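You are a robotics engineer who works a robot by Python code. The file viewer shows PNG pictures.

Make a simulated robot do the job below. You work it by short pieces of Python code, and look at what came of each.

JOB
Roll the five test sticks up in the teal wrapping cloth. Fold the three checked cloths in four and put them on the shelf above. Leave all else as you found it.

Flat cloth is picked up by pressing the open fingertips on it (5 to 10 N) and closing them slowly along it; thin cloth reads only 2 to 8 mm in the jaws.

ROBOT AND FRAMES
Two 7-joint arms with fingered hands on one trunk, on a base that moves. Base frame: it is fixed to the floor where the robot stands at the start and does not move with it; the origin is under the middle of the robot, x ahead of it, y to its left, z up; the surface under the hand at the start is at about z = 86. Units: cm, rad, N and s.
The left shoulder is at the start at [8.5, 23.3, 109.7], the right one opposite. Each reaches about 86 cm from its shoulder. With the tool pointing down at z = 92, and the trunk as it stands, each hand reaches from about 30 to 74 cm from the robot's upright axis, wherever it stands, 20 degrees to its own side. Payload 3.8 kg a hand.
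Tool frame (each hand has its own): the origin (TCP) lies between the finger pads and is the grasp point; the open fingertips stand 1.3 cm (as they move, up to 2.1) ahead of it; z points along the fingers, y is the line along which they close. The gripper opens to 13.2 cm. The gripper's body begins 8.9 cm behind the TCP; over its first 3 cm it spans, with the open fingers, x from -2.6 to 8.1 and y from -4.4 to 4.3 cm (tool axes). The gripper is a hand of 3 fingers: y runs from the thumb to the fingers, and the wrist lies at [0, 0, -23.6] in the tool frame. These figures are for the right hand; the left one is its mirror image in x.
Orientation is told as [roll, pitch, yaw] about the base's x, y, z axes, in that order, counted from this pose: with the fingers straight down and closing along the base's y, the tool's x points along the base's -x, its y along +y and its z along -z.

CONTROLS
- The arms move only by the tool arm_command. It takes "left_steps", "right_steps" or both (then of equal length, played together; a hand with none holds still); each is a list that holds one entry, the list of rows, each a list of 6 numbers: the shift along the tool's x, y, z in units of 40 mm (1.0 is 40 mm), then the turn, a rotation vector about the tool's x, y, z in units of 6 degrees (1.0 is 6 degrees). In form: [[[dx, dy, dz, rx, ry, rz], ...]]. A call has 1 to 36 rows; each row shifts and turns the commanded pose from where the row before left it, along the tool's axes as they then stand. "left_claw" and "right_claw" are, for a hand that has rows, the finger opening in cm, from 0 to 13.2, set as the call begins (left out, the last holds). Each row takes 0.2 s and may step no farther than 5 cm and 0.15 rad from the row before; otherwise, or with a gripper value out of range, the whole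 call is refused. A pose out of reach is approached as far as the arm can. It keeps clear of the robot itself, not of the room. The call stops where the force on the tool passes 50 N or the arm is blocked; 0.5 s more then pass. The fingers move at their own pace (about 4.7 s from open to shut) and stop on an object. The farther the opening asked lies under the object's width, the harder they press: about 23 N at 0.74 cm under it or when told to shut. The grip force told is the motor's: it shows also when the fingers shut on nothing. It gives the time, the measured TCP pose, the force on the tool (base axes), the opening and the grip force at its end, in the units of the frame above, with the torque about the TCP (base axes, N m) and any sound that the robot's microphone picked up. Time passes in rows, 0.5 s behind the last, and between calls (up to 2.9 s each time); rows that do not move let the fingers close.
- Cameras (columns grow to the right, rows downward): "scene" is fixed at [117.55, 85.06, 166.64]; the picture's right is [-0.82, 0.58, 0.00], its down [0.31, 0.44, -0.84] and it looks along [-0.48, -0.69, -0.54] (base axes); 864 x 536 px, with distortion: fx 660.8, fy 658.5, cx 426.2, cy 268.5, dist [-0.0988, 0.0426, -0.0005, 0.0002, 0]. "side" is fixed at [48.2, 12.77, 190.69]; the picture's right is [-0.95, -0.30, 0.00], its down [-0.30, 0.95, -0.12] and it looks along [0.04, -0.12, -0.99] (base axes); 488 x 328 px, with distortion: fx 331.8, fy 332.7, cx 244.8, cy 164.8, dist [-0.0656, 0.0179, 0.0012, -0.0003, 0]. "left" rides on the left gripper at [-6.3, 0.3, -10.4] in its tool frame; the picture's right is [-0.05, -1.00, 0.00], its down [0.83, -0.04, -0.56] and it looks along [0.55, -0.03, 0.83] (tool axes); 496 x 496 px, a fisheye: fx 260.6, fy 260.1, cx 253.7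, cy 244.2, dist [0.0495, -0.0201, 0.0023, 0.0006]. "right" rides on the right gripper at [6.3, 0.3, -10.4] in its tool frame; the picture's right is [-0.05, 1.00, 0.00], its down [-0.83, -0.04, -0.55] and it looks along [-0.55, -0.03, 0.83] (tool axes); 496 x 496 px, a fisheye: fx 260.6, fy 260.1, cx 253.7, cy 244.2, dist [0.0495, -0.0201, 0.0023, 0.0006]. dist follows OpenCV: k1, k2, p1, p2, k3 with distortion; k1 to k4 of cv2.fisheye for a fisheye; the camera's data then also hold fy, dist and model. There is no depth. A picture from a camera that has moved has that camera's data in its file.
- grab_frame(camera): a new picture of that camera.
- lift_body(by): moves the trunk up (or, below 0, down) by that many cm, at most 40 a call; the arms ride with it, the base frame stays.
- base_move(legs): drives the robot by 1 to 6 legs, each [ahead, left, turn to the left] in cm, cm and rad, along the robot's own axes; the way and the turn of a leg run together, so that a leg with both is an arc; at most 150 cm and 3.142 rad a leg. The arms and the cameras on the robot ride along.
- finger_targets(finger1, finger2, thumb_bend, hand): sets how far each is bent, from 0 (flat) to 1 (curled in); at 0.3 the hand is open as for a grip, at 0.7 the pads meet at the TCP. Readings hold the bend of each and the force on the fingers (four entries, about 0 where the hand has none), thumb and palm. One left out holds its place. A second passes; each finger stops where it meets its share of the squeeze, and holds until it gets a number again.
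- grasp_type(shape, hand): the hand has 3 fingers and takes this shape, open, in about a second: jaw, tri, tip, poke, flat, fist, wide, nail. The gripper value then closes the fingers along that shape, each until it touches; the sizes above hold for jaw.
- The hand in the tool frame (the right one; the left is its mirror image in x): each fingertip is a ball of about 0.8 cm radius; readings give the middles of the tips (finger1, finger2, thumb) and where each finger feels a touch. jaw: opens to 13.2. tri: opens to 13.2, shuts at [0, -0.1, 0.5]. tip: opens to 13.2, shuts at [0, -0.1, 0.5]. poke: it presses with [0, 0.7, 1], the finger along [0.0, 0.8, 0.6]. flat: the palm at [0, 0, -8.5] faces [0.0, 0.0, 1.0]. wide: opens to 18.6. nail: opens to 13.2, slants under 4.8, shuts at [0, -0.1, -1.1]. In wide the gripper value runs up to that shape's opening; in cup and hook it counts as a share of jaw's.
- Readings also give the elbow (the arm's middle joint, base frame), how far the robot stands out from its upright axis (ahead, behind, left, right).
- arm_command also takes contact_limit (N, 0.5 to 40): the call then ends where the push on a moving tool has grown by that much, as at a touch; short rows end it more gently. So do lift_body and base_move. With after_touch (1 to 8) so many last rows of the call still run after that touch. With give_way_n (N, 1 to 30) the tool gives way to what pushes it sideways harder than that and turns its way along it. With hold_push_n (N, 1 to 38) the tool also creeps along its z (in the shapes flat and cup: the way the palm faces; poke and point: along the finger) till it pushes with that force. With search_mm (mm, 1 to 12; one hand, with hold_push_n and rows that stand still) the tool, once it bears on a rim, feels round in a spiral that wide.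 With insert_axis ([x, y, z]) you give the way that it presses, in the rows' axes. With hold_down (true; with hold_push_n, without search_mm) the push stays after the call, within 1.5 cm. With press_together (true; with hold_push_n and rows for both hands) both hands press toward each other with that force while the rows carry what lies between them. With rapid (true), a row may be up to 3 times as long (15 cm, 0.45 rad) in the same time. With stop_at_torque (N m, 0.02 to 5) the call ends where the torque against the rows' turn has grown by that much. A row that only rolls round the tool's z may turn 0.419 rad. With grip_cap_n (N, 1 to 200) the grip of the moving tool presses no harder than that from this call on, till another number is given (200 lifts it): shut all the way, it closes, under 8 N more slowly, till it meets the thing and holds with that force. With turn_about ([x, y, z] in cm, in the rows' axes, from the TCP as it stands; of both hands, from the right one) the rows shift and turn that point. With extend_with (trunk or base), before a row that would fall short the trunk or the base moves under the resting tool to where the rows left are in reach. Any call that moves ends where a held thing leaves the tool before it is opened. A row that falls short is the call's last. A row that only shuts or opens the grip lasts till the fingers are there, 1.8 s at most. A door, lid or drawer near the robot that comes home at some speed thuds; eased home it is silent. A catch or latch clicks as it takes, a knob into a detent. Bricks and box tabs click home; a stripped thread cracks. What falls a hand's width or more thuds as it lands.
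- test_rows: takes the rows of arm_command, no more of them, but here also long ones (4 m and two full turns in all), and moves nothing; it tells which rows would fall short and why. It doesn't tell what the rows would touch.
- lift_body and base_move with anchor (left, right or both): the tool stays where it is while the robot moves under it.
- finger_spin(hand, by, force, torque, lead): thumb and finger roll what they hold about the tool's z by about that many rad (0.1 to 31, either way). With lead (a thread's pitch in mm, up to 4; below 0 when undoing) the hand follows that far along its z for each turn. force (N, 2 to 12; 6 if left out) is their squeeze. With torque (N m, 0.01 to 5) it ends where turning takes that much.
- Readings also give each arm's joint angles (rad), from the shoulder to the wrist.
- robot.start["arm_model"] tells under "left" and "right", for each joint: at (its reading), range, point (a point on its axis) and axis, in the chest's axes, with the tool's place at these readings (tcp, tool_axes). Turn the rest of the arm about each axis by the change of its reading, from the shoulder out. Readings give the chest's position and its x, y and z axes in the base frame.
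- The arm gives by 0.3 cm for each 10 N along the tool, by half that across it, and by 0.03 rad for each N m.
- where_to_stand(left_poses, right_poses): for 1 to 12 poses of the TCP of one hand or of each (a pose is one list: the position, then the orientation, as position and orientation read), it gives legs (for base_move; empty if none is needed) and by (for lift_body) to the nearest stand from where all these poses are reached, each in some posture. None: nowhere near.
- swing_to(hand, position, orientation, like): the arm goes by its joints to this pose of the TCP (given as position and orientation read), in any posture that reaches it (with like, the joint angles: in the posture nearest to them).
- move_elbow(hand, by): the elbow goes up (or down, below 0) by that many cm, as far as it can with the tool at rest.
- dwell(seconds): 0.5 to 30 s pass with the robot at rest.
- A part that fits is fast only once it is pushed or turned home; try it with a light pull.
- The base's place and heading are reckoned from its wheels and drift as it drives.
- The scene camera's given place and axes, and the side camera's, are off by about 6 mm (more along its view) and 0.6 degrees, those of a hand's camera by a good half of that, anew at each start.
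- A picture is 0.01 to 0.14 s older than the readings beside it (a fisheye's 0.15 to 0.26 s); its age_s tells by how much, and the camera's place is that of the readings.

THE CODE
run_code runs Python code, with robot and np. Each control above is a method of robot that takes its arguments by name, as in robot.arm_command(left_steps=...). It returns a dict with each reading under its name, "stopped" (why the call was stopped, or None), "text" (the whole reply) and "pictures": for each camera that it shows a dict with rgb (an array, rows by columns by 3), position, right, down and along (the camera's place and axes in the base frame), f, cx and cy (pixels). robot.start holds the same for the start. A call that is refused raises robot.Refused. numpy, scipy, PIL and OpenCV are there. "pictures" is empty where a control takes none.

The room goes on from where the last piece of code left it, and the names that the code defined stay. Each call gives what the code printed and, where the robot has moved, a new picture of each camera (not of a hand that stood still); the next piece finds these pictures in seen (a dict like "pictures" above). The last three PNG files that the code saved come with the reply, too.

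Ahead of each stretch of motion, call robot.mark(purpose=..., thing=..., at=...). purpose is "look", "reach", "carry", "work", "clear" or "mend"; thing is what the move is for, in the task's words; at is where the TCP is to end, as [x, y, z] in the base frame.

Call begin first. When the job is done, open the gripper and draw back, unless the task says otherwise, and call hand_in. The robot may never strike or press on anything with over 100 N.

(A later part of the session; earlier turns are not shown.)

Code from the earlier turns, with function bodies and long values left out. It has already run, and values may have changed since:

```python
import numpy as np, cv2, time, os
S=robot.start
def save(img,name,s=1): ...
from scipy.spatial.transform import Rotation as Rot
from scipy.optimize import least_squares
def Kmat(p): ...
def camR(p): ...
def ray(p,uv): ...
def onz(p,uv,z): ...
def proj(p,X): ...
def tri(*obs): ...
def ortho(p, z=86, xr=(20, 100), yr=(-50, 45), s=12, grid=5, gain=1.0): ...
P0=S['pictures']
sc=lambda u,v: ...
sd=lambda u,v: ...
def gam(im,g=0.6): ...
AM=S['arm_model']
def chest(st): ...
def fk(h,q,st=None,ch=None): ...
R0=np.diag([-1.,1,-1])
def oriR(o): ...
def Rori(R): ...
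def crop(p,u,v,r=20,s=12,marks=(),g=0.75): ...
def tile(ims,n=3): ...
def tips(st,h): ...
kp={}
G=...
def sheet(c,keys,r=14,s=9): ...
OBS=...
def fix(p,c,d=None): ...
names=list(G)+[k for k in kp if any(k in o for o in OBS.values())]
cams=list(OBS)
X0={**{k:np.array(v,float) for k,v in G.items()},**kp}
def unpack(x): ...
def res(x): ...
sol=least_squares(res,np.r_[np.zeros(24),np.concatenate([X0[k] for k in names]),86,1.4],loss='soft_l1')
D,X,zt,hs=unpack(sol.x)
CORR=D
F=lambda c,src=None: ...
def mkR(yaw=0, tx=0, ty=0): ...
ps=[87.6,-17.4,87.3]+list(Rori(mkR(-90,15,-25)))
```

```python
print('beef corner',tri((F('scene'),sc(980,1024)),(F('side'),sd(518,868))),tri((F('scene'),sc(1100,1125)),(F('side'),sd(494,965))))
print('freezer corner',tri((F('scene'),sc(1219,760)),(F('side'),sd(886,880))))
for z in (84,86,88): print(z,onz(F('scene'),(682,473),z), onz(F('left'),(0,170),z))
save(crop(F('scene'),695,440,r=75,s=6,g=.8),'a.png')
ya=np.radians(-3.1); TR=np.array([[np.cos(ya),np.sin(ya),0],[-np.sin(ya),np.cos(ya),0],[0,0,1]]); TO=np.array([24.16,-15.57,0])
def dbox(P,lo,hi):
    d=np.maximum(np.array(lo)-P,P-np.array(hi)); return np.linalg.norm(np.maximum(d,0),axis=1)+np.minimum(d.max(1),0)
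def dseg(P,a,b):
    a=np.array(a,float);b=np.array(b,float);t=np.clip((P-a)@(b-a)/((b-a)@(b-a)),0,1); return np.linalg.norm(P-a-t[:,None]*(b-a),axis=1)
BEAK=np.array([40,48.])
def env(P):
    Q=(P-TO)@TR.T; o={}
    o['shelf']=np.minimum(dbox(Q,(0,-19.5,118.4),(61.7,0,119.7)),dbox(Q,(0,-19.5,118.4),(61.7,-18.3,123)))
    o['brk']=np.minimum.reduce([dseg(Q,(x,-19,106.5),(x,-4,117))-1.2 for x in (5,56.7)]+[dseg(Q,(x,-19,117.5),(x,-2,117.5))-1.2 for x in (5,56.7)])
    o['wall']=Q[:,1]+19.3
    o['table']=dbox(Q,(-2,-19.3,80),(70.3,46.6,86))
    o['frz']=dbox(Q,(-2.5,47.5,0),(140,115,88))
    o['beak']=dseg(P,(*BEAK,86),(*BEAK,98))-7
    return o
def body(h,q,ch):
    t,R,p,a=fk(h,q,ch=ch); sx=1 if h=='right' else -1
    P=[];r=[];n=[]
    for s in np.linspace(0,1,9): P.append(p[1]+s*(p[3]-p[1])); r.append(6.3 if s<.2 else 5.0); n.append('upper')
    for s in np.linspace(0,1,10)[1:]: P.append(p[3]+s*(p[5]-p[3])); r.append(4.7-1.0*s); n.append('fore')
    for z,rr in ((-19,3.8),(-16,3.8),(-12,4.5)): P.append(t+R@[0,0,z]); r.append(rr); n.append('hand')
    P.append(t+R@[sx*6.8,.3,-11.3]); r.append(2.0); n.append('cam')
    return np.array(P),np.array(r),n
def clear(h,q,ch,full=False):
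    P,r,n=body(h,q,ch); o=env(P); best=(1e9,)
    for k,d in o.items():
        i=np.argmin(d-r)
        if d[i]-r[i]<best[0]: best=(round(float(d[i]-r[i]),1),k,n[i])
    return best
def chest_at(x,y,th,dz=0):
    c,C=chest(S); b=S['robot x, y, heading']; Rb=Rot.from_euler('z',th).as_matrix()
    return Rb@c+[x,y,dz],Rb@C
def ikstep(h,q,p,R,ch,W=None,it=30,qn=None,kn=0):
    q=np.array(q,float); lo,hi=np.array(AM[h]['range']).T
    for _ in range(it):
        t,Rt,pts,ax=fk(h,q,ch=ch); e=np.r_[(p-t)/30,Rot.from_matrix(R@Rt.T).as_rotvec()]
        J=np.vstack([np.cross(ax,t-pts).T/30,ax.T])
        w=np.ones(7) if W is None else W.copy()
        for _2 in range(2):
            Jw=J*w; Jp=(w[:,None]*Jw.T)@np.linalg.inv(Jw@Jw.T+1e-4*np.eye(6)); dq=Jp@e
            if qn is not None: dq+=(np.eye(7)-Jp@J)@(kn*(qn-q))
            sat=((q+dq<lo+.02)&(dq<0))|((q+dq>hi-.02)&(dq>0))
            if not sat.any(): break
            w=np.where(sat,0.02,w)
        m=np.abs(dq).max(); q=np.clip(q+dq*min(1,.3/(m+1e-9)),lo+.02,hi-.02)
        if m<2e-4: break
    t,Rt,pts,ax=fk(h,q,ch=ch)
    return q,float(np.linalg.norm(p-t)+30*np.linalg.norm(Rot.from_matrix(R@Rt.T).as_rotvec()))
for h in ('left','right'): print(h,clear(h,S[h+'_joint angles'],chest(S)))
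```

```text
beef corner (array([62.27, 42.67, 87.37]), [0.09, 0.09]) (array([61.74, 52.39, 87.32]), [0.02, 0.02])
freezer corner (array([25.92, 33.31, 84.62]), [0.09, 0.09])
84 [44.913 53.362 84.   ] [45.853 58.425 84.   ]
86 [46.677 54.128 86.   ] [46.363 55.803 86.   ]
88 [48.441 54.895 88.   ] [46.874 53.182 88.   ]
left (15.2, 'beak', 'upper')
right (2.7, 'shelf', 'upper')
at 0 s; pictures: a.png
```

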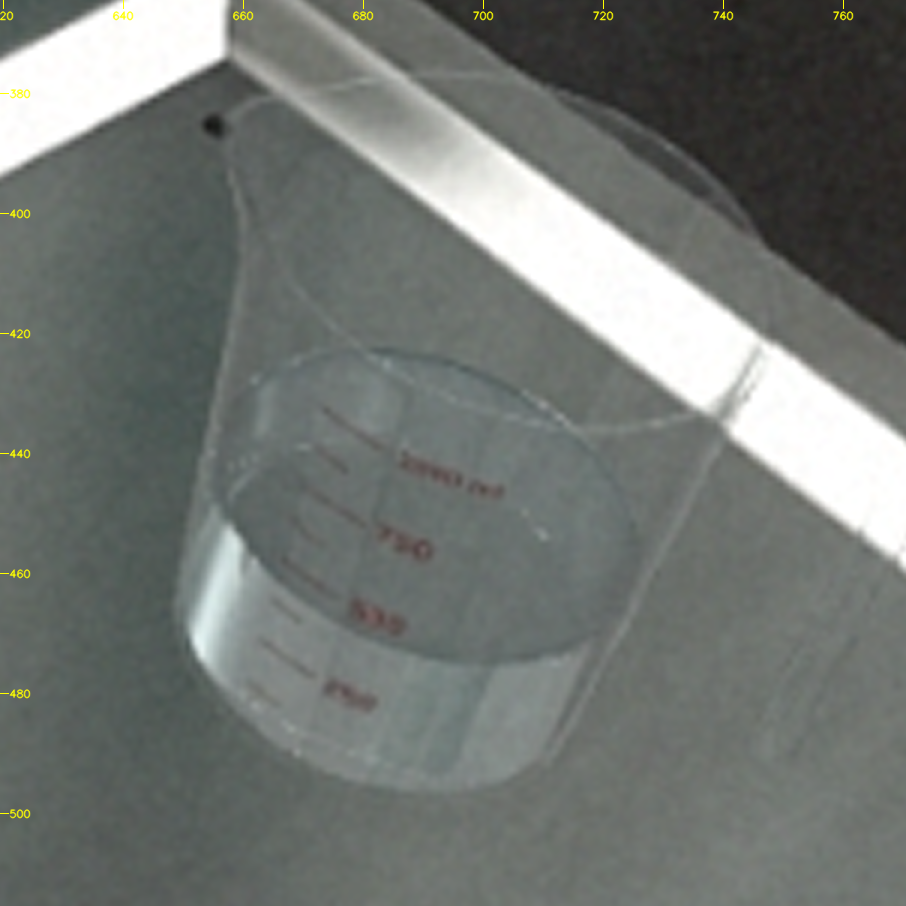

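```python
from scipy.spatial.transform import Slerp
BEAK=np.array([46.5,54.])
_env0=env
def env(P):
    o=_env0(P); dr=np.linalg.norm(P[:,:2]-BEAK,axis=1)-6.5; dz=P[:,2]-101.5
    o['beak']=np.hypot(np.maximum(dr,0),np.maximum(dz,0))+np.minimum(np.maximum(dr,dz),0); return o
ST=dict(S); LOG=[]
def upd(r):
    for k,v in r.items():
        if k not in('pictures','text'): ST[k]=v
    return r
def pose(h): return np.array(ST[h+'_position'],float),oriR(ST[h+'_orientation'])
def dense(start,wps,rad=3.0):
    pts=[start]+[(np.array(p,float),R) for p,R in wps]; P=[];Q=[]
    for (a,Ra),(b,Rb) in zip(pts[:-1],pts[1:]):
        rv=Rot.from_matrix(Ra.T@Rb).as_rotvec(); L=max(np.linalg.norm(b-a),np.linalg.norm(rv)*30); n=max(1,int(np.ceil(L/.1)))
        for s in np.arange(n)/n: P.append(a+s*(b-a)); Q.append(Ra@Rot.from_rotvec(s*rv).as_matrix())
    P.append(pts[-1][0]); Q.append(pts[-1][1]); P=np.array(P); Q=np.array(Q)
    k=int(rad/.1)
    if k>0 and len(pts)>2:
        n=len(P); P2=P.copy(); Q2=Q.copy()
        for i in range(n):
            w=min(k,i,n-1-i); P2[i]=P[i-w:i+w+1].mean(0); u,_,vt=np.linalg.svd(Q[i-w:i+w+1].mean(0)); Q2[i]=u@vt
        P,Q=P2,Q2
    return P,Q
def sample(PQ,n,ease=True):
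    P,Q=PQ; s=np.arange(1,n+1)/n
    if ease and n>=4:
        v=np.ones(n); v[0]=.55; v[-1]=.4; v[-2]=.8; s=np.cumsum(v)/v.sum()
    idx=np.round(s*(len(P)-1)).astype(int); return [(P[i],Q[i]) for i in idx]
def torows(start,poses):
    rows=[]; p,R=start
    for q,Rq in poses:
        rows.append([float(v) for v in np.r_[R.T@(q-p)/4,Rot.from_matrix(R.T@Rq).as_rotvec()/np.radians(6)]]); p,R=q,Rq
    return rows
def simq(h,poses,q=None,ch=None,kn=0):
    q=np.array(ST[h+'_joint angles'] if q is None else q); ch=chest(ST) if ch is None else ch; out=[]
    for p,R in poses:
        q,e=ikstep(h,q,p,R,ch); out.append((q,e,clear(h,q,ch)))
    return out
def brief(r,hs=('left','right')):
    print('t',r.get('time'),'stopped:',r.get('stopped'), ('| sound '+str(r['sound'])) if 'sound' in r else '')
    for h in hs:
        print(' ',h,ST[h+'_position'],np.degrees(ST[h+'_orientation']).round(1),'F',ST[h+'_force'],'w',ST[h+'_grip_width'],'gf',ST[h+'_grip_force'],'elb',ST[h+'_elbow'],'q',np.round(ST[h+'_joint angles'],2),clear(h,ST[h+'_joint angles'],chest(ST)))
    ex=[k for k in r if k not in S]
    if ex: print('  extra',{k:r[k] for k in ex})
def move(L=None,R=None,step=3.5,n=None,lc=None,rc=None,rad=3.0,dry=False,hold=0,ease=True,minclear=0.8,quiet=False,**kw):
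    W={h:w for h,w in(('left',L),('right',R)) if w is not None}
    D={h:dense(pose(h),w,rad) for h,w in W.items()}
    if n is None: n=max(2,int(np.ceil(max(len(d[0]) for d in D.values())*.1/step+(1.25 if ease else 0))))
    a={}; PS={}
    for h in W:
        PS[h]=sample(D[h],n,ease); rows=torows(pose(h),PS[h])+[[0.]*6]*hold; a[h+'_steps']=[rows]
        sm=simq(h,PS[h]); c=min(s[2] for s in sm); e=max(s[1] for s in sm)
        if dry or c[0]<minclear or e>.5: print('sim',h,'rows',len(rows),'clear',c,'err',round(e,2),'q',sm[-1][0].round(2),'elb',fk(h,sm[-1][0],ST)[2][3].round(1))
        if not dry and c[0]<minclear: raise RuntimeError('clearance')
    if dry:
        t=robot.test_rows(**a); print({k:v for k,v in t.items() if k not in('text','pictures') and 'fingertips' not in k}); return
    if lc is not None: a['left_claw']=lc
    if rc is not None: a['right_claw']=rc
    q0={h:list(ST[h+'_joint angles']) for h in W}; ch0=chest(ST)
    r=upd(robot.arm_command(**a,**kw))
    for h in W: LOG.append((h,q0[h],PS[h],list(ST[h+'_joint angles']),ch0,chest(ST)))
    if not quiet: brief(r,tuple(W))
    return r
def here(h,d=(0,0,0)): p,R=pose(h); return (p+np.array(d,float),R)
move(L=[((36.2,25.2,93),mkR(-3.8))],R=[((63.9,-8.5,92.5),mkR(87.8))],dry=True)
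```

```text
sim left rows 15 clear (13.6, 'frz', 'hand') err 0.0 q [ 2.18  1.67 -1.51  2.38 -1.26  1.46 -0.48] elb [ 21.7  51.3 119. ]
sim right rows 15 clear (-1.0, 'shelf', 'upper') err 0.0 q [ 2.54 -0.09  2.49  0.95  1.03  1.42 -0.13] elb [ 34.2  -6.1 119.2]
{'stopped': None, 'every row is in reach': ''}
at 0 s; pictures: scene, side
```

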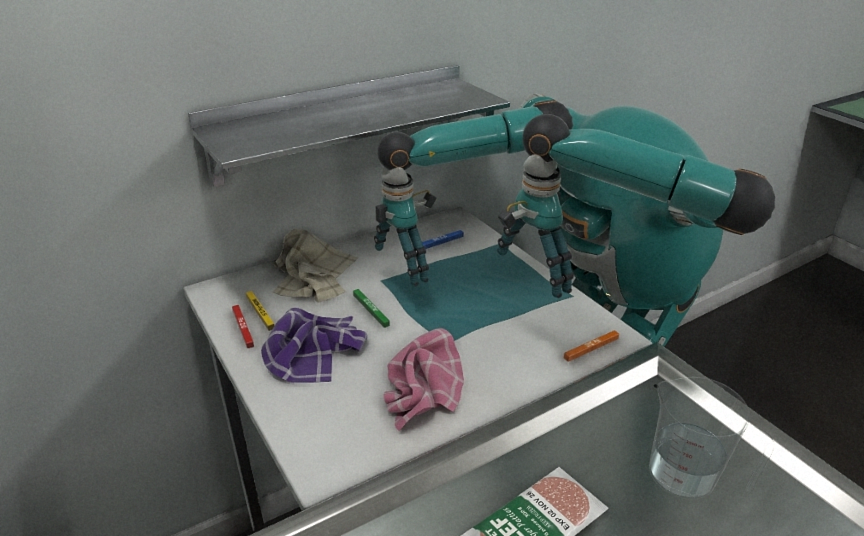

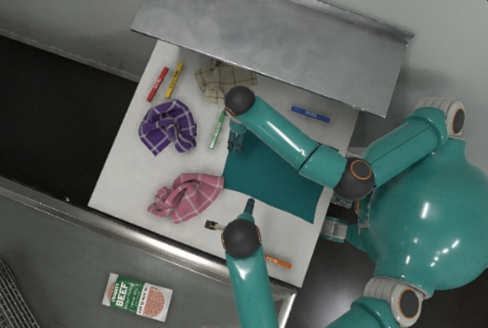

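```python
def simpath(h,q,start,wps,ch,n=14):
    ps=sample(dense(start,wps),n); sm=simq(h,ps,q,ch); q=sm[-1][0]
    return q,ps[-1],min(s[2] for s in sm),round(max(s[1] for s in sm),2),fk(h,q,ch=ch)[2][3].round(1)
def simbase(path,anch=('left','right')):
    out={}
    for h in ('left','right'):
        q=np.array(ST[h+'_joint angles']); p,R=pose(h); cs=[]; b0=np.array(ST['robot x, y, heading'])
        for b1 in path:
            for s in np.linspace(0,1,11)[1:]:
                ch=chest_at(*(b0+s*(np.array(b1)-b0)))
                if h in anch: q,e=ikstep(h,q,p,R,ch)
                cs.append(clear(h,q,ch))
            b0=np.array(b1)
        out[h]=q; print(h,q.round(2),min(cs),cs[-1],fk(h,q,ch=ch)[2][[1,3]].round(1).tolist())
    return out,ch
for A in ([6,10,.45],[6,13,.45],[6,13,.55]):
    print('==',A)
    qs,ch=simbase([[1,A[1]*.7,.15],A]); q=qs['right']; cur=pose('right')
    for nm,w in [('green',[((63.9,-8.5,92.5),mkR(87.8)),((63.9,-8.5,87.9),mkR(87.8))]),('place',[((62,-8,92),mkR(87.8)),((47.5,-3.5,92),mkR(86)),((47.5,-3.5,88),mkR(86))]),
      ('yellow',[((50,-4,96),mkR(86)),((78,-16,96),mkR(86,8,-20)),((82.8,-20.3,88),mkR(86,8,-15))]),('place',[((78,-16,96),mkR(86,8,-20)),((50,-4,96),mkR(86)),((44.5,-3.5,88),mkR(86))]),
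      ('red',[((50,-4,96),mkR(86)),((83,-14,96),mkR(80,15,-15)),((87.6,-17.4,88),mkR(80,14,-10))])]:
        q,cur,c,e,el=simpath('right',q,cur,w,ch); print(nm,q.round(2),c,e,el)
```

```text
== [6, 10, 0.45]
left [ 2.5   0.5  -1.37  1.46 -1.09  1.63 -0.5 ] (20.1, 'beak', 'upper') (21.7, 'beak', 'upper') [[3.4, 34.5, 109.9], [30.8, 42.9, 125.0]]
right [2.72 0.13 2.1  2.18 1.1  1.2  0.5 ] (2.9, 'shelf', 'upper') (3.7, 'shelf', 'fore') [[23.4, -7.3, 110.3], [40.7, 13.6, 127.9]]
green [ 2.71  0.39  2.44  1.92  0.98  0.89 -0.77] (3.8, 'shelf', 'fore') 0.0 [ 45.4   7.4 128.9]
place [ 2.95  0.07  2.55  2.49  1.33  0.8  -1.04] (5.0, 'shelf', 'upper') 3.07 [ 34.5  14.4 131.6]
yellow [ 2.22  0.58  2.17  1.09  1.03  1.09 -0.52] (4.6, 'brk', 'fore') 0.0 [ 54.4   1.1 115.9]
place [ 2.95 -0.02  2.53  2.49  1.33  0.87 -1.02] (4.7, 'shelf', 'fore') 6.75 [ 32.7  16.2 130.5]
red [ 2.16  0.63  2.18  0.9   1.14  1.1  -0.35] (5.0, 'shelf', 'upper') 4.08 [ 55.1  -0.6 114.5]
== [6, 13, 0.45]
left [ 2.52  0.42 -1.36  1.4  -1.08  1.63 -0.48] (20.1, 'beak', 'upper') (21.4, 'beak', 'upper') [[3.4, 37.5, 109.9], [31.5, 43.3, 125.1]]
right [2.71 0.21 2.06 2.16 1.09 1.19 0.42] (3.0, 'shelf', 'upper') (3.7, 'shelf', 'fore') [[23.4, -4.3, 110.3], [42.5, 14.5, 128.4]]
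green [ 2.71  0.47  2.42  1.91  0.94  0.87 -0.82] (3.8, 'shelf', 'fore') 0.0 [ 46.4   7.9 129.4]
place [ 2.95  0.2   2.49  2.49  1.25  0.73 -1.08] (6.6, 'shelf', 'fore') 5.57 [ 36.9  14.1 133.2]
yellow [ 2.2   0.65  2.18  1.05  1.03  1.08 -0.56] (4.6, 'brk', 'fore') 2.62 [ 55.    2.  115.8]
place [ 2.95  0.13  2.47  2.49  1.28  0.77 -1.13] (4.7, 'shelf', 'fore') 7.51 [ 35.7  15.6 132.6]
red [ 2.15  0.7   2.2   0.87  1.12  1.1  -0.38] (5.1, 'brk', 'fore') 4.71 [ 55.5   0.2 114.5]
== [6, 13, 0.55]
left [ 2.55  0.3  -1.34  1.28 -1.08  1.64 -0.56] (20.1, 'beak', 'upper') (22.4, 'beak', 'upper') [[1.0, 37.1, 110.0], [29.4, 41.8, 124.7]]
right [2.7  0.33 1.98 2.21 1.07 1.15 0.36] (3.0, 'shelf', 'upper') (3.7, 'shelf', 'fore') [[25.0, -2.5, 110.3], [44.4, 15.1, 129.4]]
green [ 2.75  0.61  2.35  1.96  0.9   0.8  -0.85] (3.8, 'shelf', 'fore') 0.0 [ 47.8   7.7 130.9]
place [ 2.95  0.33  2.38  2.49  1.22  0.67 -1.14] (6.6, 'shelf', 'fore') 5.05 [ 39.3  13.6 134.5]
yellow [ 2.23  0.76  2.18  1.14  1.    1.03 -0.63] (4.6, 'brk', 'fore') 3.47 [ 56.4   3.5 117.1]
place [ 2.95  0.27  2.36  2.49  1.25  0.71 -1.19] (4.7, 'shelf', 'fore') 10.82 [ 38.1  15.1 134.1]
red [ 2.18  0.8   2.2   0.98  1.11  1.05 -0.47] (5.1, 'brk', 'fore') 7.9 [ 56.9   2.1 115.9]
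at 0 s; pictures: none, as the robot has not moved
```

```python
def swivels(h,p,R,ch,N=40,seed=0):
    rng=np.random.default_rng(seed); lo,hi=np.array(AM[h]['range']).T; out=[]
    for i in range(N):
        q0=lo+(hi-lo)*rng.uniform(.1,.9,7); q0[5]=abs(q0[5]); q,e=ikstep(h,q0,np.array(p,float),R,ch,it=60)
        if e<.1 and q[5]>0: out.append((clear(h,q,ch),q.round(2),fk(h,q,ch=ch)[2][3].round(1)))
    return sorted(out,key=lambda o:o[2][2])
for A in ([0,10,0],[0,13,-.1]):
    print('==',A)
    qs,ch=simbase([A]); q=qs['right']; cur=pose('right')
    for nm,w in [('green',[((63.9,-8.5,92.5),mkR(87.8)),((63.9,-8.5,87.9),mkR(87.8))]),('place',[((62,-8,92),mkR(87.8)),((47.5,-3.5,92),mkR(86)),((47.5,-3.5,88),mkR(86))]),
      ('preblue',[((47,-4,92),mkR(86)),((40,-12,91),mkR(20,0,-12))]),('blue',[((37,-22,90),mkR(-2.6,0,-12)),((37,-22,88),mkR(-2.6,0,-12))])]:
        q,cur,c,e,el=simpath('right',q,cur,w,ch); print(nm,q.round(2),c,e,el)
    for o in swivels('right',(37,-22,88),mkR(-2.6,0,-10),ch): print('   R',o)
    for o in swivels('left',(37,-22,88),mkR(-2.6,0,-10),ch,N=15): print('   L',o)
```

```text
== [0, 10, 0]
left [ 2.41  1.   -1.44  1.69 -1.1   1.66 -0.34] (19.0, 'beak', 'upper') (19.0, 'beak', 'upper') [[8.4, 33.2, 109.7], [34.9, 45.0, 124.2]]
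right [ 2.66 -0.15  2.33  1.52  1.16  1.41  0.91] (3.1, 'shelf', 'upper') (3.7, 'shelf', 'fore') [[8.2, -13.2, 110.2], [31.4, 6.0, 122.1]]
green [ 2.48  0.03  2.51  1.12  1.01  1.27 -0.36] (3.8, 'shelf', 'fore') 0.0 [ 36.3   0.4 118.9]
place [ 2.82 -0.38  2.55  1.9   1.31  1.25 -0.65] (5.3, 'shelf', 'upper') 2.82 [ 25.   12.1 121.3]
preblue [ 2.95 -0.38  2.55  2.21  1.16  1.09  0.34] (4.3, 'shelf', 'fore') 3.44 [ 22.5  12.5 123.8]
blue [ 2.8  -0.21  2.47  2.36  1.31  0.89  0.31] (1.2, 'shelf', 'fore') 2.9 [ 28.    8.2 124.2]
   R ((-13.0, 'wall', 'upper'), array([ 1.03,  1.41, -0.32,  2.34, -1.59,  1.97,  2.73]), array([ 22.1, -42.8, 103.9]))
   R ((-13.2, 'wall', 'upper'), array([ 1.06,  1.45, -0.37,  2.34, -1.58,  1.93,  2.73]), array([ 21.9, -43. , 105.1]))
   R ((-13.3, 'wall', 'upper'), array([ 1.08,  1.47, -0.4 ,  2.34, -1.57,  1.9 ,  2.73]), array([ 21.8, -43.1, 105.9]))
   R ((-13.3, 'wall', 'upper'), array([ 1.08,  1.48, -0.41,  2.34, -1.57,  1.9 ,  2.73]), array([ 21.8, -43.1, 106.1]))
   R ((-13.5, 'wall', 'upper'), array([ 1.14,  1.52, -0.49,  2.34, -1.55,  1.84,  2.73]), array([ 21.6, -43.3, 107.7]))
   R ((-11.9, 'wall', 'upper'), array([-1.13,  2.13,  1.6 ,  2.23, -1.5 ,  1.51,  2.66]), array([ 19.6, -41.5, 116.9]))
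   R ((-11.9, 'wall', 'upper'), array([-1.12,  2.13,  1.59,  2.23, -1.5 ,  1.51,  2.66]), array([ 19.6, -41.5, 117. ]))
   R ((-11.6, 'wall', 'upper'), array([-0.99,  2.13,  1.45,  2.23, -1.48,  1.48,  2.66]), array([ 19.5, -41.3, 117.8]))
   R ((2.6, 'shelf', 'fore'), array([ 2.65, -0.32,  2.28,  2.36,  1.4 ,  1.11,  0.23]), array([ 29.1,   9.8, 119.4]))
   R ((-11.0, 'wall', 'upper'), array([-0.69,  2.15,  1.14,  2.23, -1.43,  1.41,  2.65]), array([ 19.5, -40.7, 119.6]))
   R ((-10.2, 'wall', 'upper'), array([-0.46,  2.18,  0.89,  2.24, -1.39,  1.35,  2.64]), array([ 19.4, -39.9, 121.4]))
   R ((2.3, 'shelf', 'fore'), array([ 2.72, -0.26,  2.36,  2.36,  1.36,  1.02,  0.25]), array([ 28.9,   8.9, 121.7]))
   R ((-10.0, 'wall', 'upper'), array([-0.41,  2.2 ,  0.83,  2.24, -1.37,  1.33,  2.64]), array([ 19.4, -39.6, 121.9]))
   R ((-10.7, 'wall', 'upper'), array([ 2.67,  1.64, -2.31,  2.36, -1.48,  1.33,  2.7 ]), array([ 20.7, -40.5, 122.2]))
   R ((-10.4, 'wall', 'upper'), array([ 2.74,  1.62, -2.39,  2.35, -1.48,  1.3 ,  2.69]), array([ 20.7, -40.1, 123. ]))
   R ((-8.7, 'wall', 'upper'), array([-0.22,  2.26,  0.61,  2.25, -1.32,  1.24,  2.62]), array([ 19.3, -38.3, 124.1]))
   R ((-4.2, 'shelf', 'fore'), array([ 0.04,  2.5 ,  0.24,  2.27, -1.16,  0.97,  2.52]), array([ 19.2, -33. , 130. ]))
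   R ((-4.1, 'shelf', 'fore'), array([ 0.05,  2.52,  0.22,  2.27, -1.15,  0.95,  2.51]), array([ 19.2, -32.5, 130.4]))
   R ((-4.0, 'shelf', 'fore'), array([ 0.05,  2.53,  0.22,  2.27, -1.14,  0.94,  2.5 ]), array([ 19.2, -32.3, 130.6]))
   L ((3.4, 'shelf', 'fore'), array([ 2.13, -0.21, -1.08,  0.88, -1.74,  1.52, -0.1 ]), array([ 32.4,  11.5, 108. ]))
   L ((3.4, 'shelf', 'fore'), array([ 2.25, -0.17, -1.29,  0.88, -1.49,  1.39, -0.1 ]), array([ 32.6,  11.7, 111.1]))
   L ((3.4, 'shelf', 'fore'), array([ 2.29, -0.16, -1.36,  0.88, -1.4 ,  1.35, -0.1 ]), array([ 32.5,  11.6, 112.2]))
   L ((2.7, 'shelf', 'fore'), array([ 2.56, -0.16, -1.81,  0.88, -0.79,  1.1 , -0.24]), array([ 29.7,  10.3, 118.2]))
== [0, 13, -0.1]
left [ 2.42  1.06 -1.45  1.75 -1.09  1.65 -0.25] (17.8, 'beak', 'upper') (17.8, 'beak', 'upper') [[10.7, 35.3, 109.8], [37.5, 46.1, 124.4]]
right [ 2.64 -0.15  2.34  1.4   1.16  1.43  0.92] (3.2, 'shelf', 'upper') (3.7, 'shelf', 'fore') [[5.9, -10.9, 110.2], [31.2, 5.8, 121.5]]
green [ 2.43  0.02  2.5   0.94  1.    1.32 -0.33] (3.8, 'shelf', 'fore') 0.0 [ 35.7  -0.3 117.3]
place [ 2.81 -0.38  2.55  1.82  1.3   1.26 -0.67] (6.6, 'shelf', 'fore') 3.26 [ 25.4  12.5 121. ]
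preblue [ 2.95 -0.38  2.55  2.13  1.16  1.09  0.3 ] (4.0, 'shelf', 'fore') 3.82 [ 22.6  13.2 123.8]
blue [ 2.78 -0.22  2.47  2.26  1.29  0.91  0.31] (1.3, 'shelf', 'fore') 3.28 [ 28.    8.6 123.6]
   R ((-11.2, 'wall', 'upper'), array([ 1.17,  1.38, -0.47,  2.24, -1.63,  1.94,  2.6 ]), array([ 19.1, -40.8, 104.5]))
   R ((-11.2, 'wall', 'upper'), array([ 1.18,  1.39, -0.48,  2.24, -1.63,  1.94,  2.6 ]), array([ 19. , -40.9, 104.6]))
   R ((-11.6, 'wall', 'upper'), array([ 1.3 ,  1.48, -0.66,  2.25, -1.59,  1.82,  2.6 ]), array([ 18.6, -41.2, 108. ]))
   R ((-11.7, 'wall', 'upper'), array([ 1.32,  1.49, -0.68,  2.25, -1.58,  1.81,  2.6 ]), array([ 18.5, -41.3, 108.4]))
   R ((-11.7, 'wall', 'upper'), array([ 1.36,  1.51, -0.74,  2.25, -1.57,  1.78,  2.6 ]), array([ 18.5, -41.3, 109.2]))
   R ((-11.7, 'wall', 'upper'), array([ 1.39,  1.52, -0.79,  2.25, -1.57,  1.76,  2.6 ]), array([ 18.4, -41.3, 109.8]))
   R ((-9.7, 'wall', 'upper'), array([-1.13,  2.21,  1.6 ,  2.12, -1.51,  1.51,  2.54]), array([ 16.7, -39.2, 116.6]))
   R ((-9.7, 'wall', 'upper'), array([-1.13,  2.21,  1.61,  2.12, -1.51,  1.51,  2.54]), array([ 16.7, -39.2, 116.6]))
   R ((-9.4, 'wall', 'upper'), array([-0.99,  2.21,  1.45,  2.12, -1.48,  1.47,  2.54]), array([ 16.7, -38.9, 117.8]))
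   R ((2.7, 'shelf', 'fore'), array([ 2.62, -0.33,  2.26,  2.26,  1.39,  1.14,  0.23]), array([ 29.1,  10. , 118.5]))
   R ((-8.7, 'wall', 'upper'), array([-0.78,  2.23,  1.22,  2.12, -1.44,  1.4 ,  2.53]), array([ 16.7, -38.2, 119.5]))
   R ((-8.2, 'wall', 'upper'), array([-0.63,  2.25,  1.06,  2.13, -1.4 ,  1.35,  2.52]), array([ 16.7, -37.7, 120.8]))
   R ((2.2, 'shelf', 'fore'), array([ 2.74, -0.22,  2.42,  2.25,  1.32,  0.98,  0.27]), array([ 28.6,   8.4, 122.8]))
   R ((-6.0, 'wall', 'upper'), array([-0.32,  2.34,  0.69,  2.14, -1.3 ,  1.2 ,  2.49]), array([ 16.8, -35.5, 124.6]))
   R ((-6.9, 'wall', 'upper'), array([ 2.78,  1.48, -2.47,  2.25, -1.42,  1.19,  2.56]), array([ 18.4, -36.5, 125.5]))
   R ((-6.3, 'wall', 'upper'), array([ 2.83,  1.46, -2.54,  2.25, -1.41,  1.15,  2.55]), array([ 18.5, -35.9, 126.4]))
   R ((-4.6, 'shelf', 'fore'), array([-0.13,  2.48,  0.42,  2.15, -1.18,  1.03,  2.42]), array([ 17. , -32.1, 128.4]))
   R ((-4.6, 'shelf', 'fore'), array([-0.09,  2.52,  0.37,  2.15, -1.15,  0.99,  2.4 ]), array([ 17.1, -31.1, 129.2]))
   R ((-4.4, 'shelf', 'fore'), array([-0.08,  2.54,  0.35,  2.15, -1.13,  0.97,  2.39]), array([ 17.1, -30.6, 129.6]))
   L ((3.4, 'shelf', 'fore'), array([ 2.15, -0.19, -1.11,  0.8 , -1.71,  1.5 , -0.09]), array([ 32.8,  11.6, 108.7]))
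   L ((3.4, 'shelf', 'fore'), array([ 2.19, -0.17, -1.19,  0.81, -1.62,  1.46, -0.08]), array([ 32.9,  11.7, 109.7]))
   L ((3.4, 'shelf', 'fore'), array([ 2.3 , -0.14, -1.4 ,  0.81, -1.36,  1.34, -0.09]), array([ 32.7,  11.7, 112.4]))
   L ((3.4, 'shelf', 'fore'), array([ 2.3 , -0.14, -1.41,  0.81, -1.35,  1.33, -0.09]), array([ 32.7,  11.7, 112.5]))
   L ((3.1, 'shelf', 'fore'), array([ 2.39, -0.14, -1.58,  0.81, -1.14,  1.25, -0.12]), array([ 32.1,  11.4, 114.6]))
   L ((2.8, 'shelf', 'fore'), array([ 2.51, -0.15, -1.81,  0.81, -0.84,  1.14, -0.2 ]), array([ 30.5,  10.7, 117. ]))
at 0 s; pictures: none, as the robot has not moved
```

```python
A=[5,16,-1.15]; ch=chest_at(*A)
print(fk('left',ST['left_joint angles'],ch=ch)[2][1],fk('right',ST['right_joint angles'],ch=ch)[2][1])
for nm,p,R in [('place',(47.5,-3.5,88),mkR(-94,0,8)),('place2',(44.4,-3.5,88),mkR(-94,0,12)),('green',(63.9,-8.5,88),mkR(-92)),('blue',(37,-22,88),mkR(-2.6,0,-5)),('blue180',(37,-22,88),mkR(-182.6,0,-5)),('yellow',(82.8,-20.3,88),mkR(-94,3,-12)),('red',(87.6,-17.4,88),mkR(-100,10,-15))]:
    o=[x for x in swivels('left',p,R,ch,N=25) if x[1][2]<0 and x[1][0]>1 and 108<x[2][2]<125]
    print(nm,o[0] if o else None,'\n      ',o[-1] if o else None)
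def selfclear(h,q,ch):
    P,r,n=body(h,q,ch); c,C=ch; Q=(P-c)@C-np.array([0,0,-13.]); d=(np.linalg.norm(Q/np.array([19,19,25.]),axis=1)-1)*19-r
    t,R,_,_=fk(h,q,ch=ch); dt=(np.linalg.norm(((t-c)@C-np.array([0,0,-13.]))/np.array([19,19,25.]))-1)*19-8
    return min(d[6:].min(),dt)
def fullclear(h,q,ch):
    c=clear(h,q,ch); t,R,_,_=fk(h,q,ch=ch); o=env(np.array([t,t+R@[0,5,-1],t+R@[0,-5,-1]]))
    d=min(v.min() for v in o.values())-3
    return min(c[0],d)
def swingcheck(h,q0,q1,ch,n=16):
    q0=np.array(q0);q1=np.array(q1); T=np.array([fk(h,q0+s*(q1-q0),ch=ch)[0] for s in np.linspace(0,1,n)])
    dev=dseg(T,T[0],T[-1]).max(); sink=min(T[0,2],T[-1,2])-T[:,2].min()
    c=min(fullclear(h,q0+s*(q1-q0),ch) for s in np.linspace(0,1,n)[1:]); s_=min(selfclear(h,q0+s*(q1-q0),ch) for s in np.linspace(0,1,n)[1:])
    return dev,sink,c,s_
print(selfclear('right',ST['right_joint angles'],chest(ST)))
rng=np.random.default_rng(1); q0=np.array(ST['right_joint angles']); P1=[-10,28,-.3]; ch1=chest_at(*P1); out=[]
t0=time.time()
while time.time()-t0<40:
    q1=rng.uniform([0,0.2,-1.2,.6,-2,-1.8,-1],[1.8,1.5,.6,2.3,2.5,1.8,2.5])
    if fullclear('right',q1,ch)<6 or fullclear('right',q1,ch1)<6 or selfclear('right',q1,ch)<4: continue
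    T=np.array([fk('right',q0+s*(q1-q0),ch=ch1)[0] for s in np.linspace(0,1,7)])
    if dseg(T,T[0],T[-1]).max()>18.5: continue
    dev,sink,c,s_=swingcheck('right',q0,q1,ch1)
    if dev<19 and sink<4 and c>3 and s_>1: out.append((round(c,1),round(dev,1),round(s_,1),q1.round(2),T[-1].round(0)))
for o in sorted(out,key=lambda o:-o[0])[:15]: print(o)
```

```text
[ 29.68   17.769 109.67 ] [-12.813  -0.869 110.261]
place ((8.5, 'shelf', 'fore'), array([ 1.43,  1.68, -0.88,  2.31, -1.34,  1.61, -1.04]), array([ 62. ,  19.3, 113.1])) 
       ((8.5, 'shelf', 'fore'), array([ 2.84,  1.62, -2.51,  2.3 , -1.28,  1.25, -1.13]), array([ 58.9,  18. , 123.7]))
place2 ((7.3, 'shelf', 'fore'), array([ 2.13,  1.62, -1.67,  2.33, -1.28,  1.48, -0.96]), array([ 60.9,  15.6, 118. ])) 
       ((7.3, 'shelf', 'fore'), array([ 2.74,  1.51, -2.4 ,  2.31, -1.21,  1.24, -1.04]), array([ 58.1,  14.4, 124.8]))
green ((7.7, 'shelf', 'fore'), array([ 1.43,  1.76, -1.  ,  1.8 , -1.39,  1.47, -1.58]), array([ 61.7,  21.2, 114.2])) 
       ((7.7, 'shelf', 'fore'), array([ 2.75,  1.69, -2.55,  1.78, -1.24,  1.2 , -1.65]), array([ 59.7,  19.4, 121.5]))
blue ((3.1, 'shelf', 'fore'), array([ 1.75,  1.1 , -1.07,  2.  , -1.6 ,  1.61,  0.82]), array([ 57.8,   1.3, 108.6])) 
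       ((3.0, 'shelf', 'fore'), array([ 1.89,  1.14, -1.26,  2.  , -1.54,  1.49,  0.83]), array([ 57.8,   1.6, 112. ]))
blue180 ((2.9, 'shelf', 'fore'), array([ 1.9 ,  1.15, -1.27,  2.  , -1.54,  1.48, -2.32]), array([ 57.8,   1.6, 112.2])) 
       ((2.9, 'shelf', 'fore'), array([ 1.9 ,  1.15, -1.27,  2.  , -1.54,  1.48, -2.32]), array([ 57.8,   1.6, 112.2]))
yellow ((3.4, 'brk', 'fore'), array([ 1.81,  1.25, -1.41,  0.53, -1.27,  1.37, -2.38]), array([ 59.6,   4.9, 110.9])) 
       ((3.4, 'brk', 'fore'), array([ 2.07,  1.2 , -2.27,  0.52, -0.59,  1.22, -2.5 ]), array([ 58.5,   3.4, 114.1]))
red ((7.1, 'brk', 'fore'), array([ 1.69,  1.34, -1.21,  0.6 , -1.42,  1.27, -2.52]), array([ 60.9,   8.2, 110. ])) 
       ((7.1, 'brk', 'fore'), array([ 2.05,  1.3 , -2.23,  0.59, -0.67,  1.07, -2.64]), array([ 59.7,   6.4, 114.4]))
3.152997597657265
at 0 s; pictures: none, as the robot has not moved
```

```python
from scipy.optimize import differential_evolution
def fkv(h,Q,ch):
    m=AM[h]; Q=np.atleast_2d(Q); n=len(Q); R=np.tile(np.eye(3),(n,1,1)); t=np.zeros((n,3)); pts=[]
    for i in range(7):
        p=np.array(m['point'][i]); a=np.array(m['axis'][i]); a=a/np.linalg.norm(a); pts.append(R@p+t)
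        K=np.array([[0,-a[2],a[1]],[a[2],0,-a[0]],[-a[1],a[0],0]]); th=(Q[:,i]-m['at'][i])[:,None,None]
        Ri=np.eye(3)+np.sin(th)*K+(1-np.cos(th))*(K@K); t=(R@(p-Ri@p)[...,None])[...,0]+t; R=R@Ri
    c,C=ch; return (R@np.array(m['tcp'])+t)@C.T+c, C@R@np.array(m['tool_axes']).T, np.stack(pts,1)@C.T+c
RR=np.r_[5,5,5,5,4.7,4.4,4.1,3.7,3.8,4.5,3.5,2,2.5,2.5]
def bodyv(h,Q,ch):
    t,R,p=fkv(h,Q,ch); sx=1 if h=='right' else -1
    P=[p[:,1]+s*(p[:,3]-p[:,1]) for s in(.4,.6,.8,1)]+[p[:,3]+s*(p[:,5]-p[:,3]) for s in(.25,.5,.75,1)]+[t+R@np.array(v) for v in([0,0,-17.],[0,0,-12.],[0,0,-4.],[sx*6.8,.3,-11.3],[0,6,-1.],[0,-6,-1.])]
    return np.stack(P,1),t
def clr(h,Q,ch):
    P,t=bodyv(h,Q,ch); d=np.minimum.reduce(list(env(P.reshape(-1,3)).values())).reshape(P.shape[:2])-RR
    c,C=ch; U=(P-c)@C-np.array([0,0,-13.]); s=(np.linalg.norm(U/np.array([19,19,25.]),axis=2)-1)*19-RR
    yaw=np.arctan2(C[1,0],C[0,0]); V=(P-c)@Rot.from_euler('z',yaw).as_matrix(); leg=dbox(V.reshape(-1,3),(-28,-19,-108),(12,19,-25)).reshape(P.shape[:2])-RR
    return d.min(1),np.minimum(s[:,1:].min(1),leg.min(1)),t
def swc(h,q0,q1,ch,n=14):
    Q=q0+np.linspace(0,1,n)[:,None]*(q1-q0); d,s,T=clr(h,Q,ch)
    return dseg(T,T[0],T[-1]).max(),min(T[0,2],T[-1,2])-T[:,2].min(),d.min(),s[1:].min()
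RS=[0,24,-.45]
qn=[x for x in swivels('right',(42,-2,100),mkR(-90,25),chest_at(*RS),N=60) if x[1][2]<0 and x[1][0]>.5]
for x in qn[::2]: print(x)
q0=np.array(ST['right_joint angles'])
def cost(x,pr=False):
    q=x[:7]; P1=x[7:]; dev,sink,c,s=swc('right',q0,q,chest_at(*P1))
    ride=min(clr('right',q,chest_at(*(P1+u*(np.array(A)-P1))))[0][0] for u in(.35,.7,1))
    ride0=min(clr('right',q0,chest_at(*(u*P1)))[0][0] for u in(.5,1))
    if pr: print(q.round(2),P1.round(2),'dev,sink,c,s',np.round([dev,sink,c,s],1),'ride',round(ride,1),round(ride0,1),fk('right',q,ch=chest_at(0,0,0))[0].round(0),fk('right',q,ch=chest_at(0,0,0))[2][3].round(0))
    pen=max(0,dev-16)+max(0,sink-3)+max(0,7-c)+max(0,3-s)+max(0,7-ride)+max(0,3.2-ride0)
    return 10*pen+.2*(np.linalg.norm(P1[:2])+np.linalg.norm(P1[:2]-A[:2]))+2*abs(q[2]+.3)+.3*np.abs(q-q0).sum()
for sd_ in (0,1):
    so=differential_evolution(cost,[(-.3,2.5),(-.2,1.8),(-1.5,2.4),(.4,2.3),(-2.6,2.6),(-1.8,1.8),(-2.5,2.5),(-35,5),(10,40),(-.8,0)],maxiter=45,popsize=8,seed=sd_,polish=False)
    print(so.fun); cost(so.x,True)
```

```text
((-1.3, 'shelf', 'fore'), array([ 1.87,  0.94, -0.84,  2.07, -1.74,  1.71, -2.1 ]), array([ 17.8, -26. , 110.7]))
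((-2.0, 'shelf', 'fore'), array([ 1.91,  0.97, -0.9 ,  2.07, -1.72,  1.67, -2.09]), array([ 17.4, -26.3, 111.9]))
((3.8, 'shelf', 'fore'), array([ 2.76,  1.07, -1.99,  2.08, -1.36,  0.93, -2.11]), array([ 11.1, -21.2, 130.8]))
27.8385523202713
[2.42 0.11 0.8  2.28 0.61 1.7  1.56] [-20.49  37.98  -0.51] dev,sink,c,s [15.4  0.   7.2  2.1] ride 7.2 7.1 [ 16. -39. 116.] [ 36. -12. 122.]
27.00777044582152
[2.5  0.19 0.65 2.2  0.92 1.74 0.27] [-19.67  39.44  -0.23] dev,sink,c,s [14.5  0.   7.1  2.2] ride 7.2 7.1 [ 20. -43. 123.] [ 35. -13. 125.]
at 0 s; pictures: none, as the robot has not moved
```

```python
def family(h,p,R,ch,fam=None,N=48):
    # sweep the elbow swivel: all postures for this pose, via joint-space continuation from samples
    p=np.array(p,float); lo,hi=np.array(AM[h]['range']).T; out=[]
    seeds={'in':[[2.7,-.1,2.4,1.5,1.2,1.4],[2.3,-.2,1.7,1.5,1.6,1.6],[2.0,0,1.2,1.2,1.9,1.8],[2.8,.4,2.5,1.8,1,1]],'nat':[[2.3,1.2,-1.4,1.8,-1.1,1.6],[1.8,1,-1,1.5,-1.6,1.6],[2.7,1.2,-2.1,1.5,-1,1.2]]}[fam or ('in' if h=='right' else 'nat')]
    for s in seeds:
        q=np.r_[s,0.]; t,Rt,_,ax=fk(h,q,ch=ch); 
        # pick q7 roughly
        q[6]=min(np.linspace(-2.9,2.9,13),key=lambda a:np.linalg.norm(fk(h,np.r_[s,a],ch=ch)[1]-R))
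        w=p-23.6*R[:,2]
        f=lambda q:np.r_[(fk(h,q,ch=ch)[0]-p),30*Rot.from_matrix(R@fk(h,q,ch=ch)[1].T).as_rotvec(),.05*(q[:6]-s)]
        so=least_squares(f,np.clip(q,lo+.04,hi-.04),bounds=(lo+.03,hi-.03),max_nfev=25)
        if np.linalg.norm(so.fun[:6])<.15: out.append(so.x)
    return out
def wristmap(stand,z,xs,ys):
    ch=chest_at(*stand); lo,hi=np.array(AM['right']['range']).T
    rng=np.random.default_rng(0); Q=np.zeros((600000,7)); Q[:,:4]=rng.uniform([1.0,-.37,.3,.25],[2.93,1.3,2.53,2.47],(600000,4))
    t,R,p=fkv('right',Q,ch); W=p[:,5]; k=np.abs(W[:,2]-z)<1.5; W=W[k]; E=p[k,3]
    print('stand',stand,'wrist z',z,' (elbow z range)'); print('     '+' '.join('%8d'%y for y in ys))
    for x in xs:
        row=[]
        for y in ys:
            m=(np.abs(W[:,0]-x)<1.5)&(np.abs(W[:,1]-y)<1.5); row.append('%3d-%3d '%(E[m,2].min(),E[m,2].max()) if m.any() else '   --   ')
        print('%4d '%x+' '.join(row))
for st_ in ([0,10,0],[0,22,0],[0,24,.2]):
    for z in (110,135): wristmap(st_,z,[70,62,54,46,38,30],[20,12,4,-4,-12,-20])
```

```text
stand [0, 10, 0] wrist z 110  (elbow z range)
           20       12        4       -4      -12      -20
  70    --       --    107-111  101-112  101-115  100-113 
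  62 104-112   97-114   94-116   93-117   92-120   92-120 
  54    --     92- 94   90- 92   89-119   87-120   87-121 
  46    --       --       --     85- 88   84-121   84-125 
  38    --       --       --       --     82- 86   81-126 
  30    --       --       --       --       --       --   
stand [0, 10, 0] wrist z 135  (elbow z range)
           20       12        4       -4      -12      -20
  70    --       --       --       --       --       --   
  62    --       --    115-126  113-129  113-129  112-130 
  54 115-124  111-127  109-127  107-128  106-131  107-133 
  46 111-113  107-110  105-110  104-125  104-127  105-129 
  38    --       --    104-106  103-108  103-123  103-128 
  30    --       --       --    105-109  105-114  105-128 
stand [0, 22, 0] wrist z 110  (elbow z range)
           20       12        4       -4      -12      -20
  70    --    104-112  101-113  101-114  102-113     --   
  62  96-115   93-117   92-119   92-119   92-120   95-119 
  54    --     89-118   87-119   87-122   87-122   89-123 
  46    --     88- 88   85-120   83-124   83-126   85-129 
  38    --       --     84- 86   81-125   82-130   83-133 
  30    --       --       --       --    123-130   82-134 
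stand [0, 22, 0] wrist z 135  (elbow z range)
           20       12        4       -4      -12      -20
  70    --       --       --       --       --       --   
  62 117-123  113-128  112-129  111-130  112-130  116-126 
  54 110-126  107-126  107-130  106-132  107-134  109-134 
  46 105-109  105-112  105-126  104-129  105-131  105-134 
  38 105-106  104-106  104-113  103-127  104-131  104-133 
  30    --    107-107  106-112  106-125  105-129  103-132 
stand [0, 24, 0.2] wrist z 110  (elbow z range)
           20       12        4       -4      -12      -20
  70  99-114   95-117   95-119   94-119   96-118  100-116 
  62  91-119   89-119   89-122   89-122   90-125   92-123 
  54  88-119   86-120   84-125   84-126   86-130   86-130 
  46  85- 86   83-120   82-126   82-132   83-133   84-132 
  38    --     82- 85   81-124   81-131   82-134   84-133 
  30    --       --       --       --       --     83-134 
stand [0, 24, 0.2] wrist z 135  (elbow z range)
           20       12        4       -4      -12      -20
  70    --    118-125  116-126  116-125  121-122     --   
  62 110-129  109-132  107-134  109-133  110-134  112-132 
  54 107-126  105-129  105-131  105-130  106-134  107-134 
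  46 104-110  104-126  104-127  103-131  104-134  104-134 
  38 104-108  105-113  105-126  104-131  103-132  103-134 
  30 105-108  107-111  107-123  107-131  105-133  103-135
at 0 s; pictures: none, as the robot has not moved
```

```python
ch0=chest_at(0,0,0)
# left hand's carrying pose (robot frame) after the orange pick
qL,e=ikstep('left',ST['left_joint angles'],np.array([38,27,99.]),mkR(-30),ch0); print(qL,e,fk('left',qL,ch=ch0)[2][3])
PL,_=bodyv('left',qL,ch0); PL=PL[0]
def armarm(Q):
    P,_=bodyv('right',Q,ch0); return (np.linalg.norm(P[:,:,None]-PL[None,None],axis=3)-RR[None,:,None]-RR[None,None]).min()
qe=family('right',(36,-17,102),mkR(180),ch0,'nat'); 
for q in qe: print(q.round(2),fk('right',q,ch=ch0)[2][3].round(1))
B2=np.array([4,30,-.85]); A=np.array([6,15,-1.2])
def cost(x,pr=False):
    qm=x[:7]; Fs=x[7:10]; q1=x[10:17]; chF=chest_at(*Fs)
    a=swc('right',q0,qm,chF,10); b=swc('right',qm,q1,chF,10)
    aa=armarm(np.r_[q0+np.linspace(0,1,6)[:,None]*(qm-q0),qm+np.linspace(0,1,6)[:,None]*(q1-qm)])
    if pr: print(qm.round(2),Fs.round(2),q1.round(2),np.round(a,1),np.round(b,1),round(aa,1),fk('right',qm,ch=ch0)[0].round(0),fk('right',qm,ch=ch0)[2][3].round(0))
    pen=sum(max(0,v[0]-16)+max(0,v[1]-3)+max(0,7-v[2])+max(0,3-v[3]) for v in(a,b))+max(0,7-aa)
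    return 10*pen+.3*(np.linalg.norm(Fs[:2])+np.linalg.norm(Fs[:2]-B2[:2]))+.5*(np.abs(qm-q0).max()+np.abs(qm-q1).max())+.2*(np.abs(qm-q0).sum()+np.abs(qm-q1).sum())
q1=qe[0]
for sd_ in (0,1):
    so=differential_evolution(lambda x:cost(np.r_[x,q1]),[(.8,2.8),(-.2,1.5),(-1.5,2.4),(.4,2.3),(-2.6,2.6),(-1.0,1.8),(-2.5,2.5),(-30,2),(15,36),(-.6,0.1)],maxiter=50,popsize=8,seed=sd_,polish=False)
    print(so.fun); cost(np.r_[so.x,q1],True)
```

```text
[ 2.234  1.688 -1.39   2.237 -1.14   1.624 -1.045] 7.599502139545455e-10 [ 20.901  51.374 119.806]
[ 2.35  1.4  -1.33  2.24 -1.03  1.62 -0.19] [ 27.9 -45.6 122.7]
[ 2.03  1.31 -0.92  2.23 -1.09  1.81 -0.08] [ 31.  -45.3 117.4]
[ 2.92  1.36 -2.03  2.23 -0.93  1.36 -0.37] [ 23.3 -43.7 130.2]
88.26106494158424
[ 2.79  0.28  1.64  0.43 -1.35  1.78 -1.4 ] [-24.29  31.85  -0.03] [ 2.35  1.4  -1.33  2.24 -1.03  1.62 -0.19] [21.4  0.   6.7  2.5] [15.9  0.  14.2 11.4] 20.1 [ 33. -21. 165.] [ 31. -16. 132.]
85.23832270240325
[ 2.73  0.13  1.54  2.29 -0.26  1.79  1.79] [-15.57  35.25  -0.12] [ 2.35  1.4  -1.33  2.24 -1.03  1.62 -0.19] [16.1  0.   7.1  2.3] [21.4  0.  11.7  2.9] 20.1 [  7. -29. 119.] [ 32. -12. 129.]
at 0 s; pictures: none, as the robot has not moved
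```

```python
from scipy.optimize import minimize
for g in ([2.2,0.3,0.5,0.8,0,0.1,0.5,-8,32,-.1],[2.0,0.6,-.5,0.6,-.5,0.0,0.5,-8,32,-.1],[2.3,0.2,1.2,0.6,.5,-0.2,0.5,-8,32,-.1]):
    sc_=np.r_[np.ones(7),20,20,1]
    so=minimize(lambda x:cost(np.r_[x*sc_,q1]),np.array(g)/sc_,method='Nelder-Mead',options=dict(maxfev=1500,initial_simplex=np.array(g)/sc_+np.r_[np.zeros((1,10)),.3*np.eye(10)]))
    print(so.fun); cost(np.r_[so.x*sc_,q1],True)
```

```text
19.4767013681562
[ 3.12  0.91  0.16 -0.75 -0.69  1.52 -0.16] [ 3.33 37.87 -0.42] [ 2.35  1.4  -1.33  2.24 -1.03  1.62 -0.19] [15.9  0.   7.   3.5] [12.9  0.   7.  15.6] 20.1 [ 42. -28. 168.] [ 19. -33. 139.]
28.921643058050126
[ 3.2   0.85  0.32 -0.52 -0.91  0.66  1.99] [-8.14 28.83 -0.22] [ 2.35  1.4  -1.33  2.24 -1.03  1.62 -0.19] [17.   0.   7.   3.4] [16.   0.   7.  15.6] 20.1 [ 49. -27. 179.] [ 17. -32. 140.]
21.72812301892193
[ 2.96  0.71  0.94 -0.66 -0.25  2.38 -1.74] [ 2.55 39.76 -0.35] [ 2.35  1.4  -1.33  2.24 -1.03  1.62 -0.19] [16.   0.   7.1  3.2] [14.3  0.   7.  15.2] 20.1 [ 31. -31. 155.] [ 25. -29. 137.]
at 0 s; pictures: none, as the robot has not moved
```

```python
lo,hi=np.array(AM['right']['range']).T
def cost2(x,pr=False):
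    pen=np.maximum(0,lo+.08-x[:7]).sum()+np.maximum(0,x[:7]-hi+.08).sum()
    return cost(np.r_[x,q1],pr)+300*pen
rng=np.random.default_rng(3)
C=rng.uniform([1,-.2,-1.4,.25,-2,-.8,-1],[2.85,1.3,2.3,1.6,2,1.8,2],(4000,7)); chF=chest_at(-10,33,-.2); sc2=[]
for qm in C:
    d=0
    for a,b in((q0,qm),(qm,q1)):
        T=fkv('right',a+np.linspace(0,1,9)[:,None]*(b-a),chF)[0]; d=max(d,dseg(T,T[0],T[-1]).max()+max(0,min(T[0,2],T[-1,2])-T[:,2].min()-3))
    sc2.append(d)
idx=np.argsort(sc2)[:8]
for i in idx: print(round(sc2[i],1),end=' '); cost2(np.r_[C[i],-10,33,-.2],True)
sc_=np.r_[np.ones(7),20,20,1]
for i in idx[:3]:
    g=np.r_[C[i],-10,33,-.2]
    so=minimize(lambda x:cost2(x*sc_),g/sc_,method='Nelder-Mead',options=dict(maxfev=1200,initial_simplex=g/sc_+np.r_[np.zeros((1,10)),.25*np.eye(10)]))
    print(so.fun); cost2(so.x*sc_,True)
```

```text
20.0 [ 1.09  1.24 -0.23  0.44  0.71  1.64 -0.12] [-10.   33.   -0.2] [ 2.35  1.4  -1.33  2.24 -1.03  1.62 -0.19] [  9.5   0.  -14.6   4.7] [ 19.8   0.  -14.6  15.6] 20.1 [ 52. -63. 119.] [ 25. -50. 100.]
20.1 [ 1.76  1.16 -0.81  0.39  0.95  1.63  1.79] [-10.   33.   -0.2] [ 2.35  1.4  -1.33  2.24 -1.03  1.62 -0.19] [13.7  0.  -4.6  4.4] [19.9  0.  -4.5 15.6] 20.1 [ 58. -50. 136.] [ 34. -44. 110.]
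20.3 [ 1.28  0.87 -0.06  1.06  0.54  1.79  0.72] [-10.   33.   -0.2] [ 2.35  1.4  -1.33  2.24 -1.03  1.62 -0.19] [20.4  0.  -4.3  4. ] [18.1  0.  -2.1 13.2] 20.1 [ 48. -39. 124.] [ 32. -42.  96.]
21.4 [1.01 0.18 0.29 1.43 0.3  1.69 0.05] [-10.   33.   -0.2] [ 2.35  1.4  -1.33  2.24 -1.03  1.62 -0.19] [17.3  1.1 -4.6  3. ] [21.2  0.  -4.6  6.9] 20.1 [ 44. -33. 110.] [ 27. -25.  81.]
21.4 [ 2.59  0.47 -0.1   0.31  0.53  1.64  0.51] [-10.   33.   -0.2] [ 2.35  1.4  -1.33  2.24 -1.03  1.62 -0.19] [21.5  0.   4.9  3. ] [21.5  0.   7.8 12.4] 20.1 [ 37. -23. 165.] [ 34. -20. 130.]
21.9 [ 2.5   1.23  0.75  0.87 -2.    1.66  1.33] [-10.   33.   -0.2] [ 2.35  1.4  -1.33  2.24 -1.03  1.62 -0.19] [21.1  0.  -6.6  4.2] [22.3  0.  -6.6 15.6] 20.1 [ 37. -52. 161.] [ 26. -45. 126.]
22.3 [ 2.44  0.52 -0.58  0.47  1.06  1.52  0.79] [-10.   33.   -0.2] [ 2.35  1.4  -1.33  2.24 -1.03  1.62 -0.19] [21.6  0.   3.3  3.1] [22.6  0.   6.4 11.7] 19.1 [ 45. -20. 162.] [ 37. -21. 125.]
22.6 [ 2.53  1.01 -0.95  0.36  0.6   1.02 -0.74] [-10.   33.   -0.2] [ 2.35  1.4  -1.33  2.24 -1.03  1.62 -0.19] [22.6  0.   5.1  3.9] [21.   0.   8.2 15.6] 20.1 [ 53. -32. 169.] [ 32. -35. 128.]
38.14618995554404
[ 1.45  1.15 -0.75  0.49  0.9   1.92 -1.19] [-3.12 37.15  0.14] [ 2.35  1.4  -1.33  2.24 -1.03  1.62 -0.19] [15.6  0.   5.2  4.5] [15.8  0.   7.  15.2] 20.1 [ 55. -48. 122.] [ 32. -46. 103.]
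40.84675896450192
[ 2.21  1.03 -0.95  0.29  0.72  1.79  1.79] [-11.19  38.42   0.09] [ 2.35  1.4  -1.33  2.24 -1.03  1.62 -0.19] [16.   0.   5.2  4.1] [16.   0.   7.  15.6] 20.1 [ 51. -34. 149.] [ 36. -37. 120.]
44.116283756818234
[ 1.27  1.06 -0.23  0.91  0.69  1.93  0.54] [-21.25  35.15   0.3 ] [ 2.35  1.4  -1.33  2.24 -1.03  1.62 -0.19] [16.   0.   5.1  4.4] [16.   0.   8.4 15. ] 20.1 [ 47. -44. 123.] [ 30. -46.  99.]
at 0 s; pictures: none, as the robot has not moved
```

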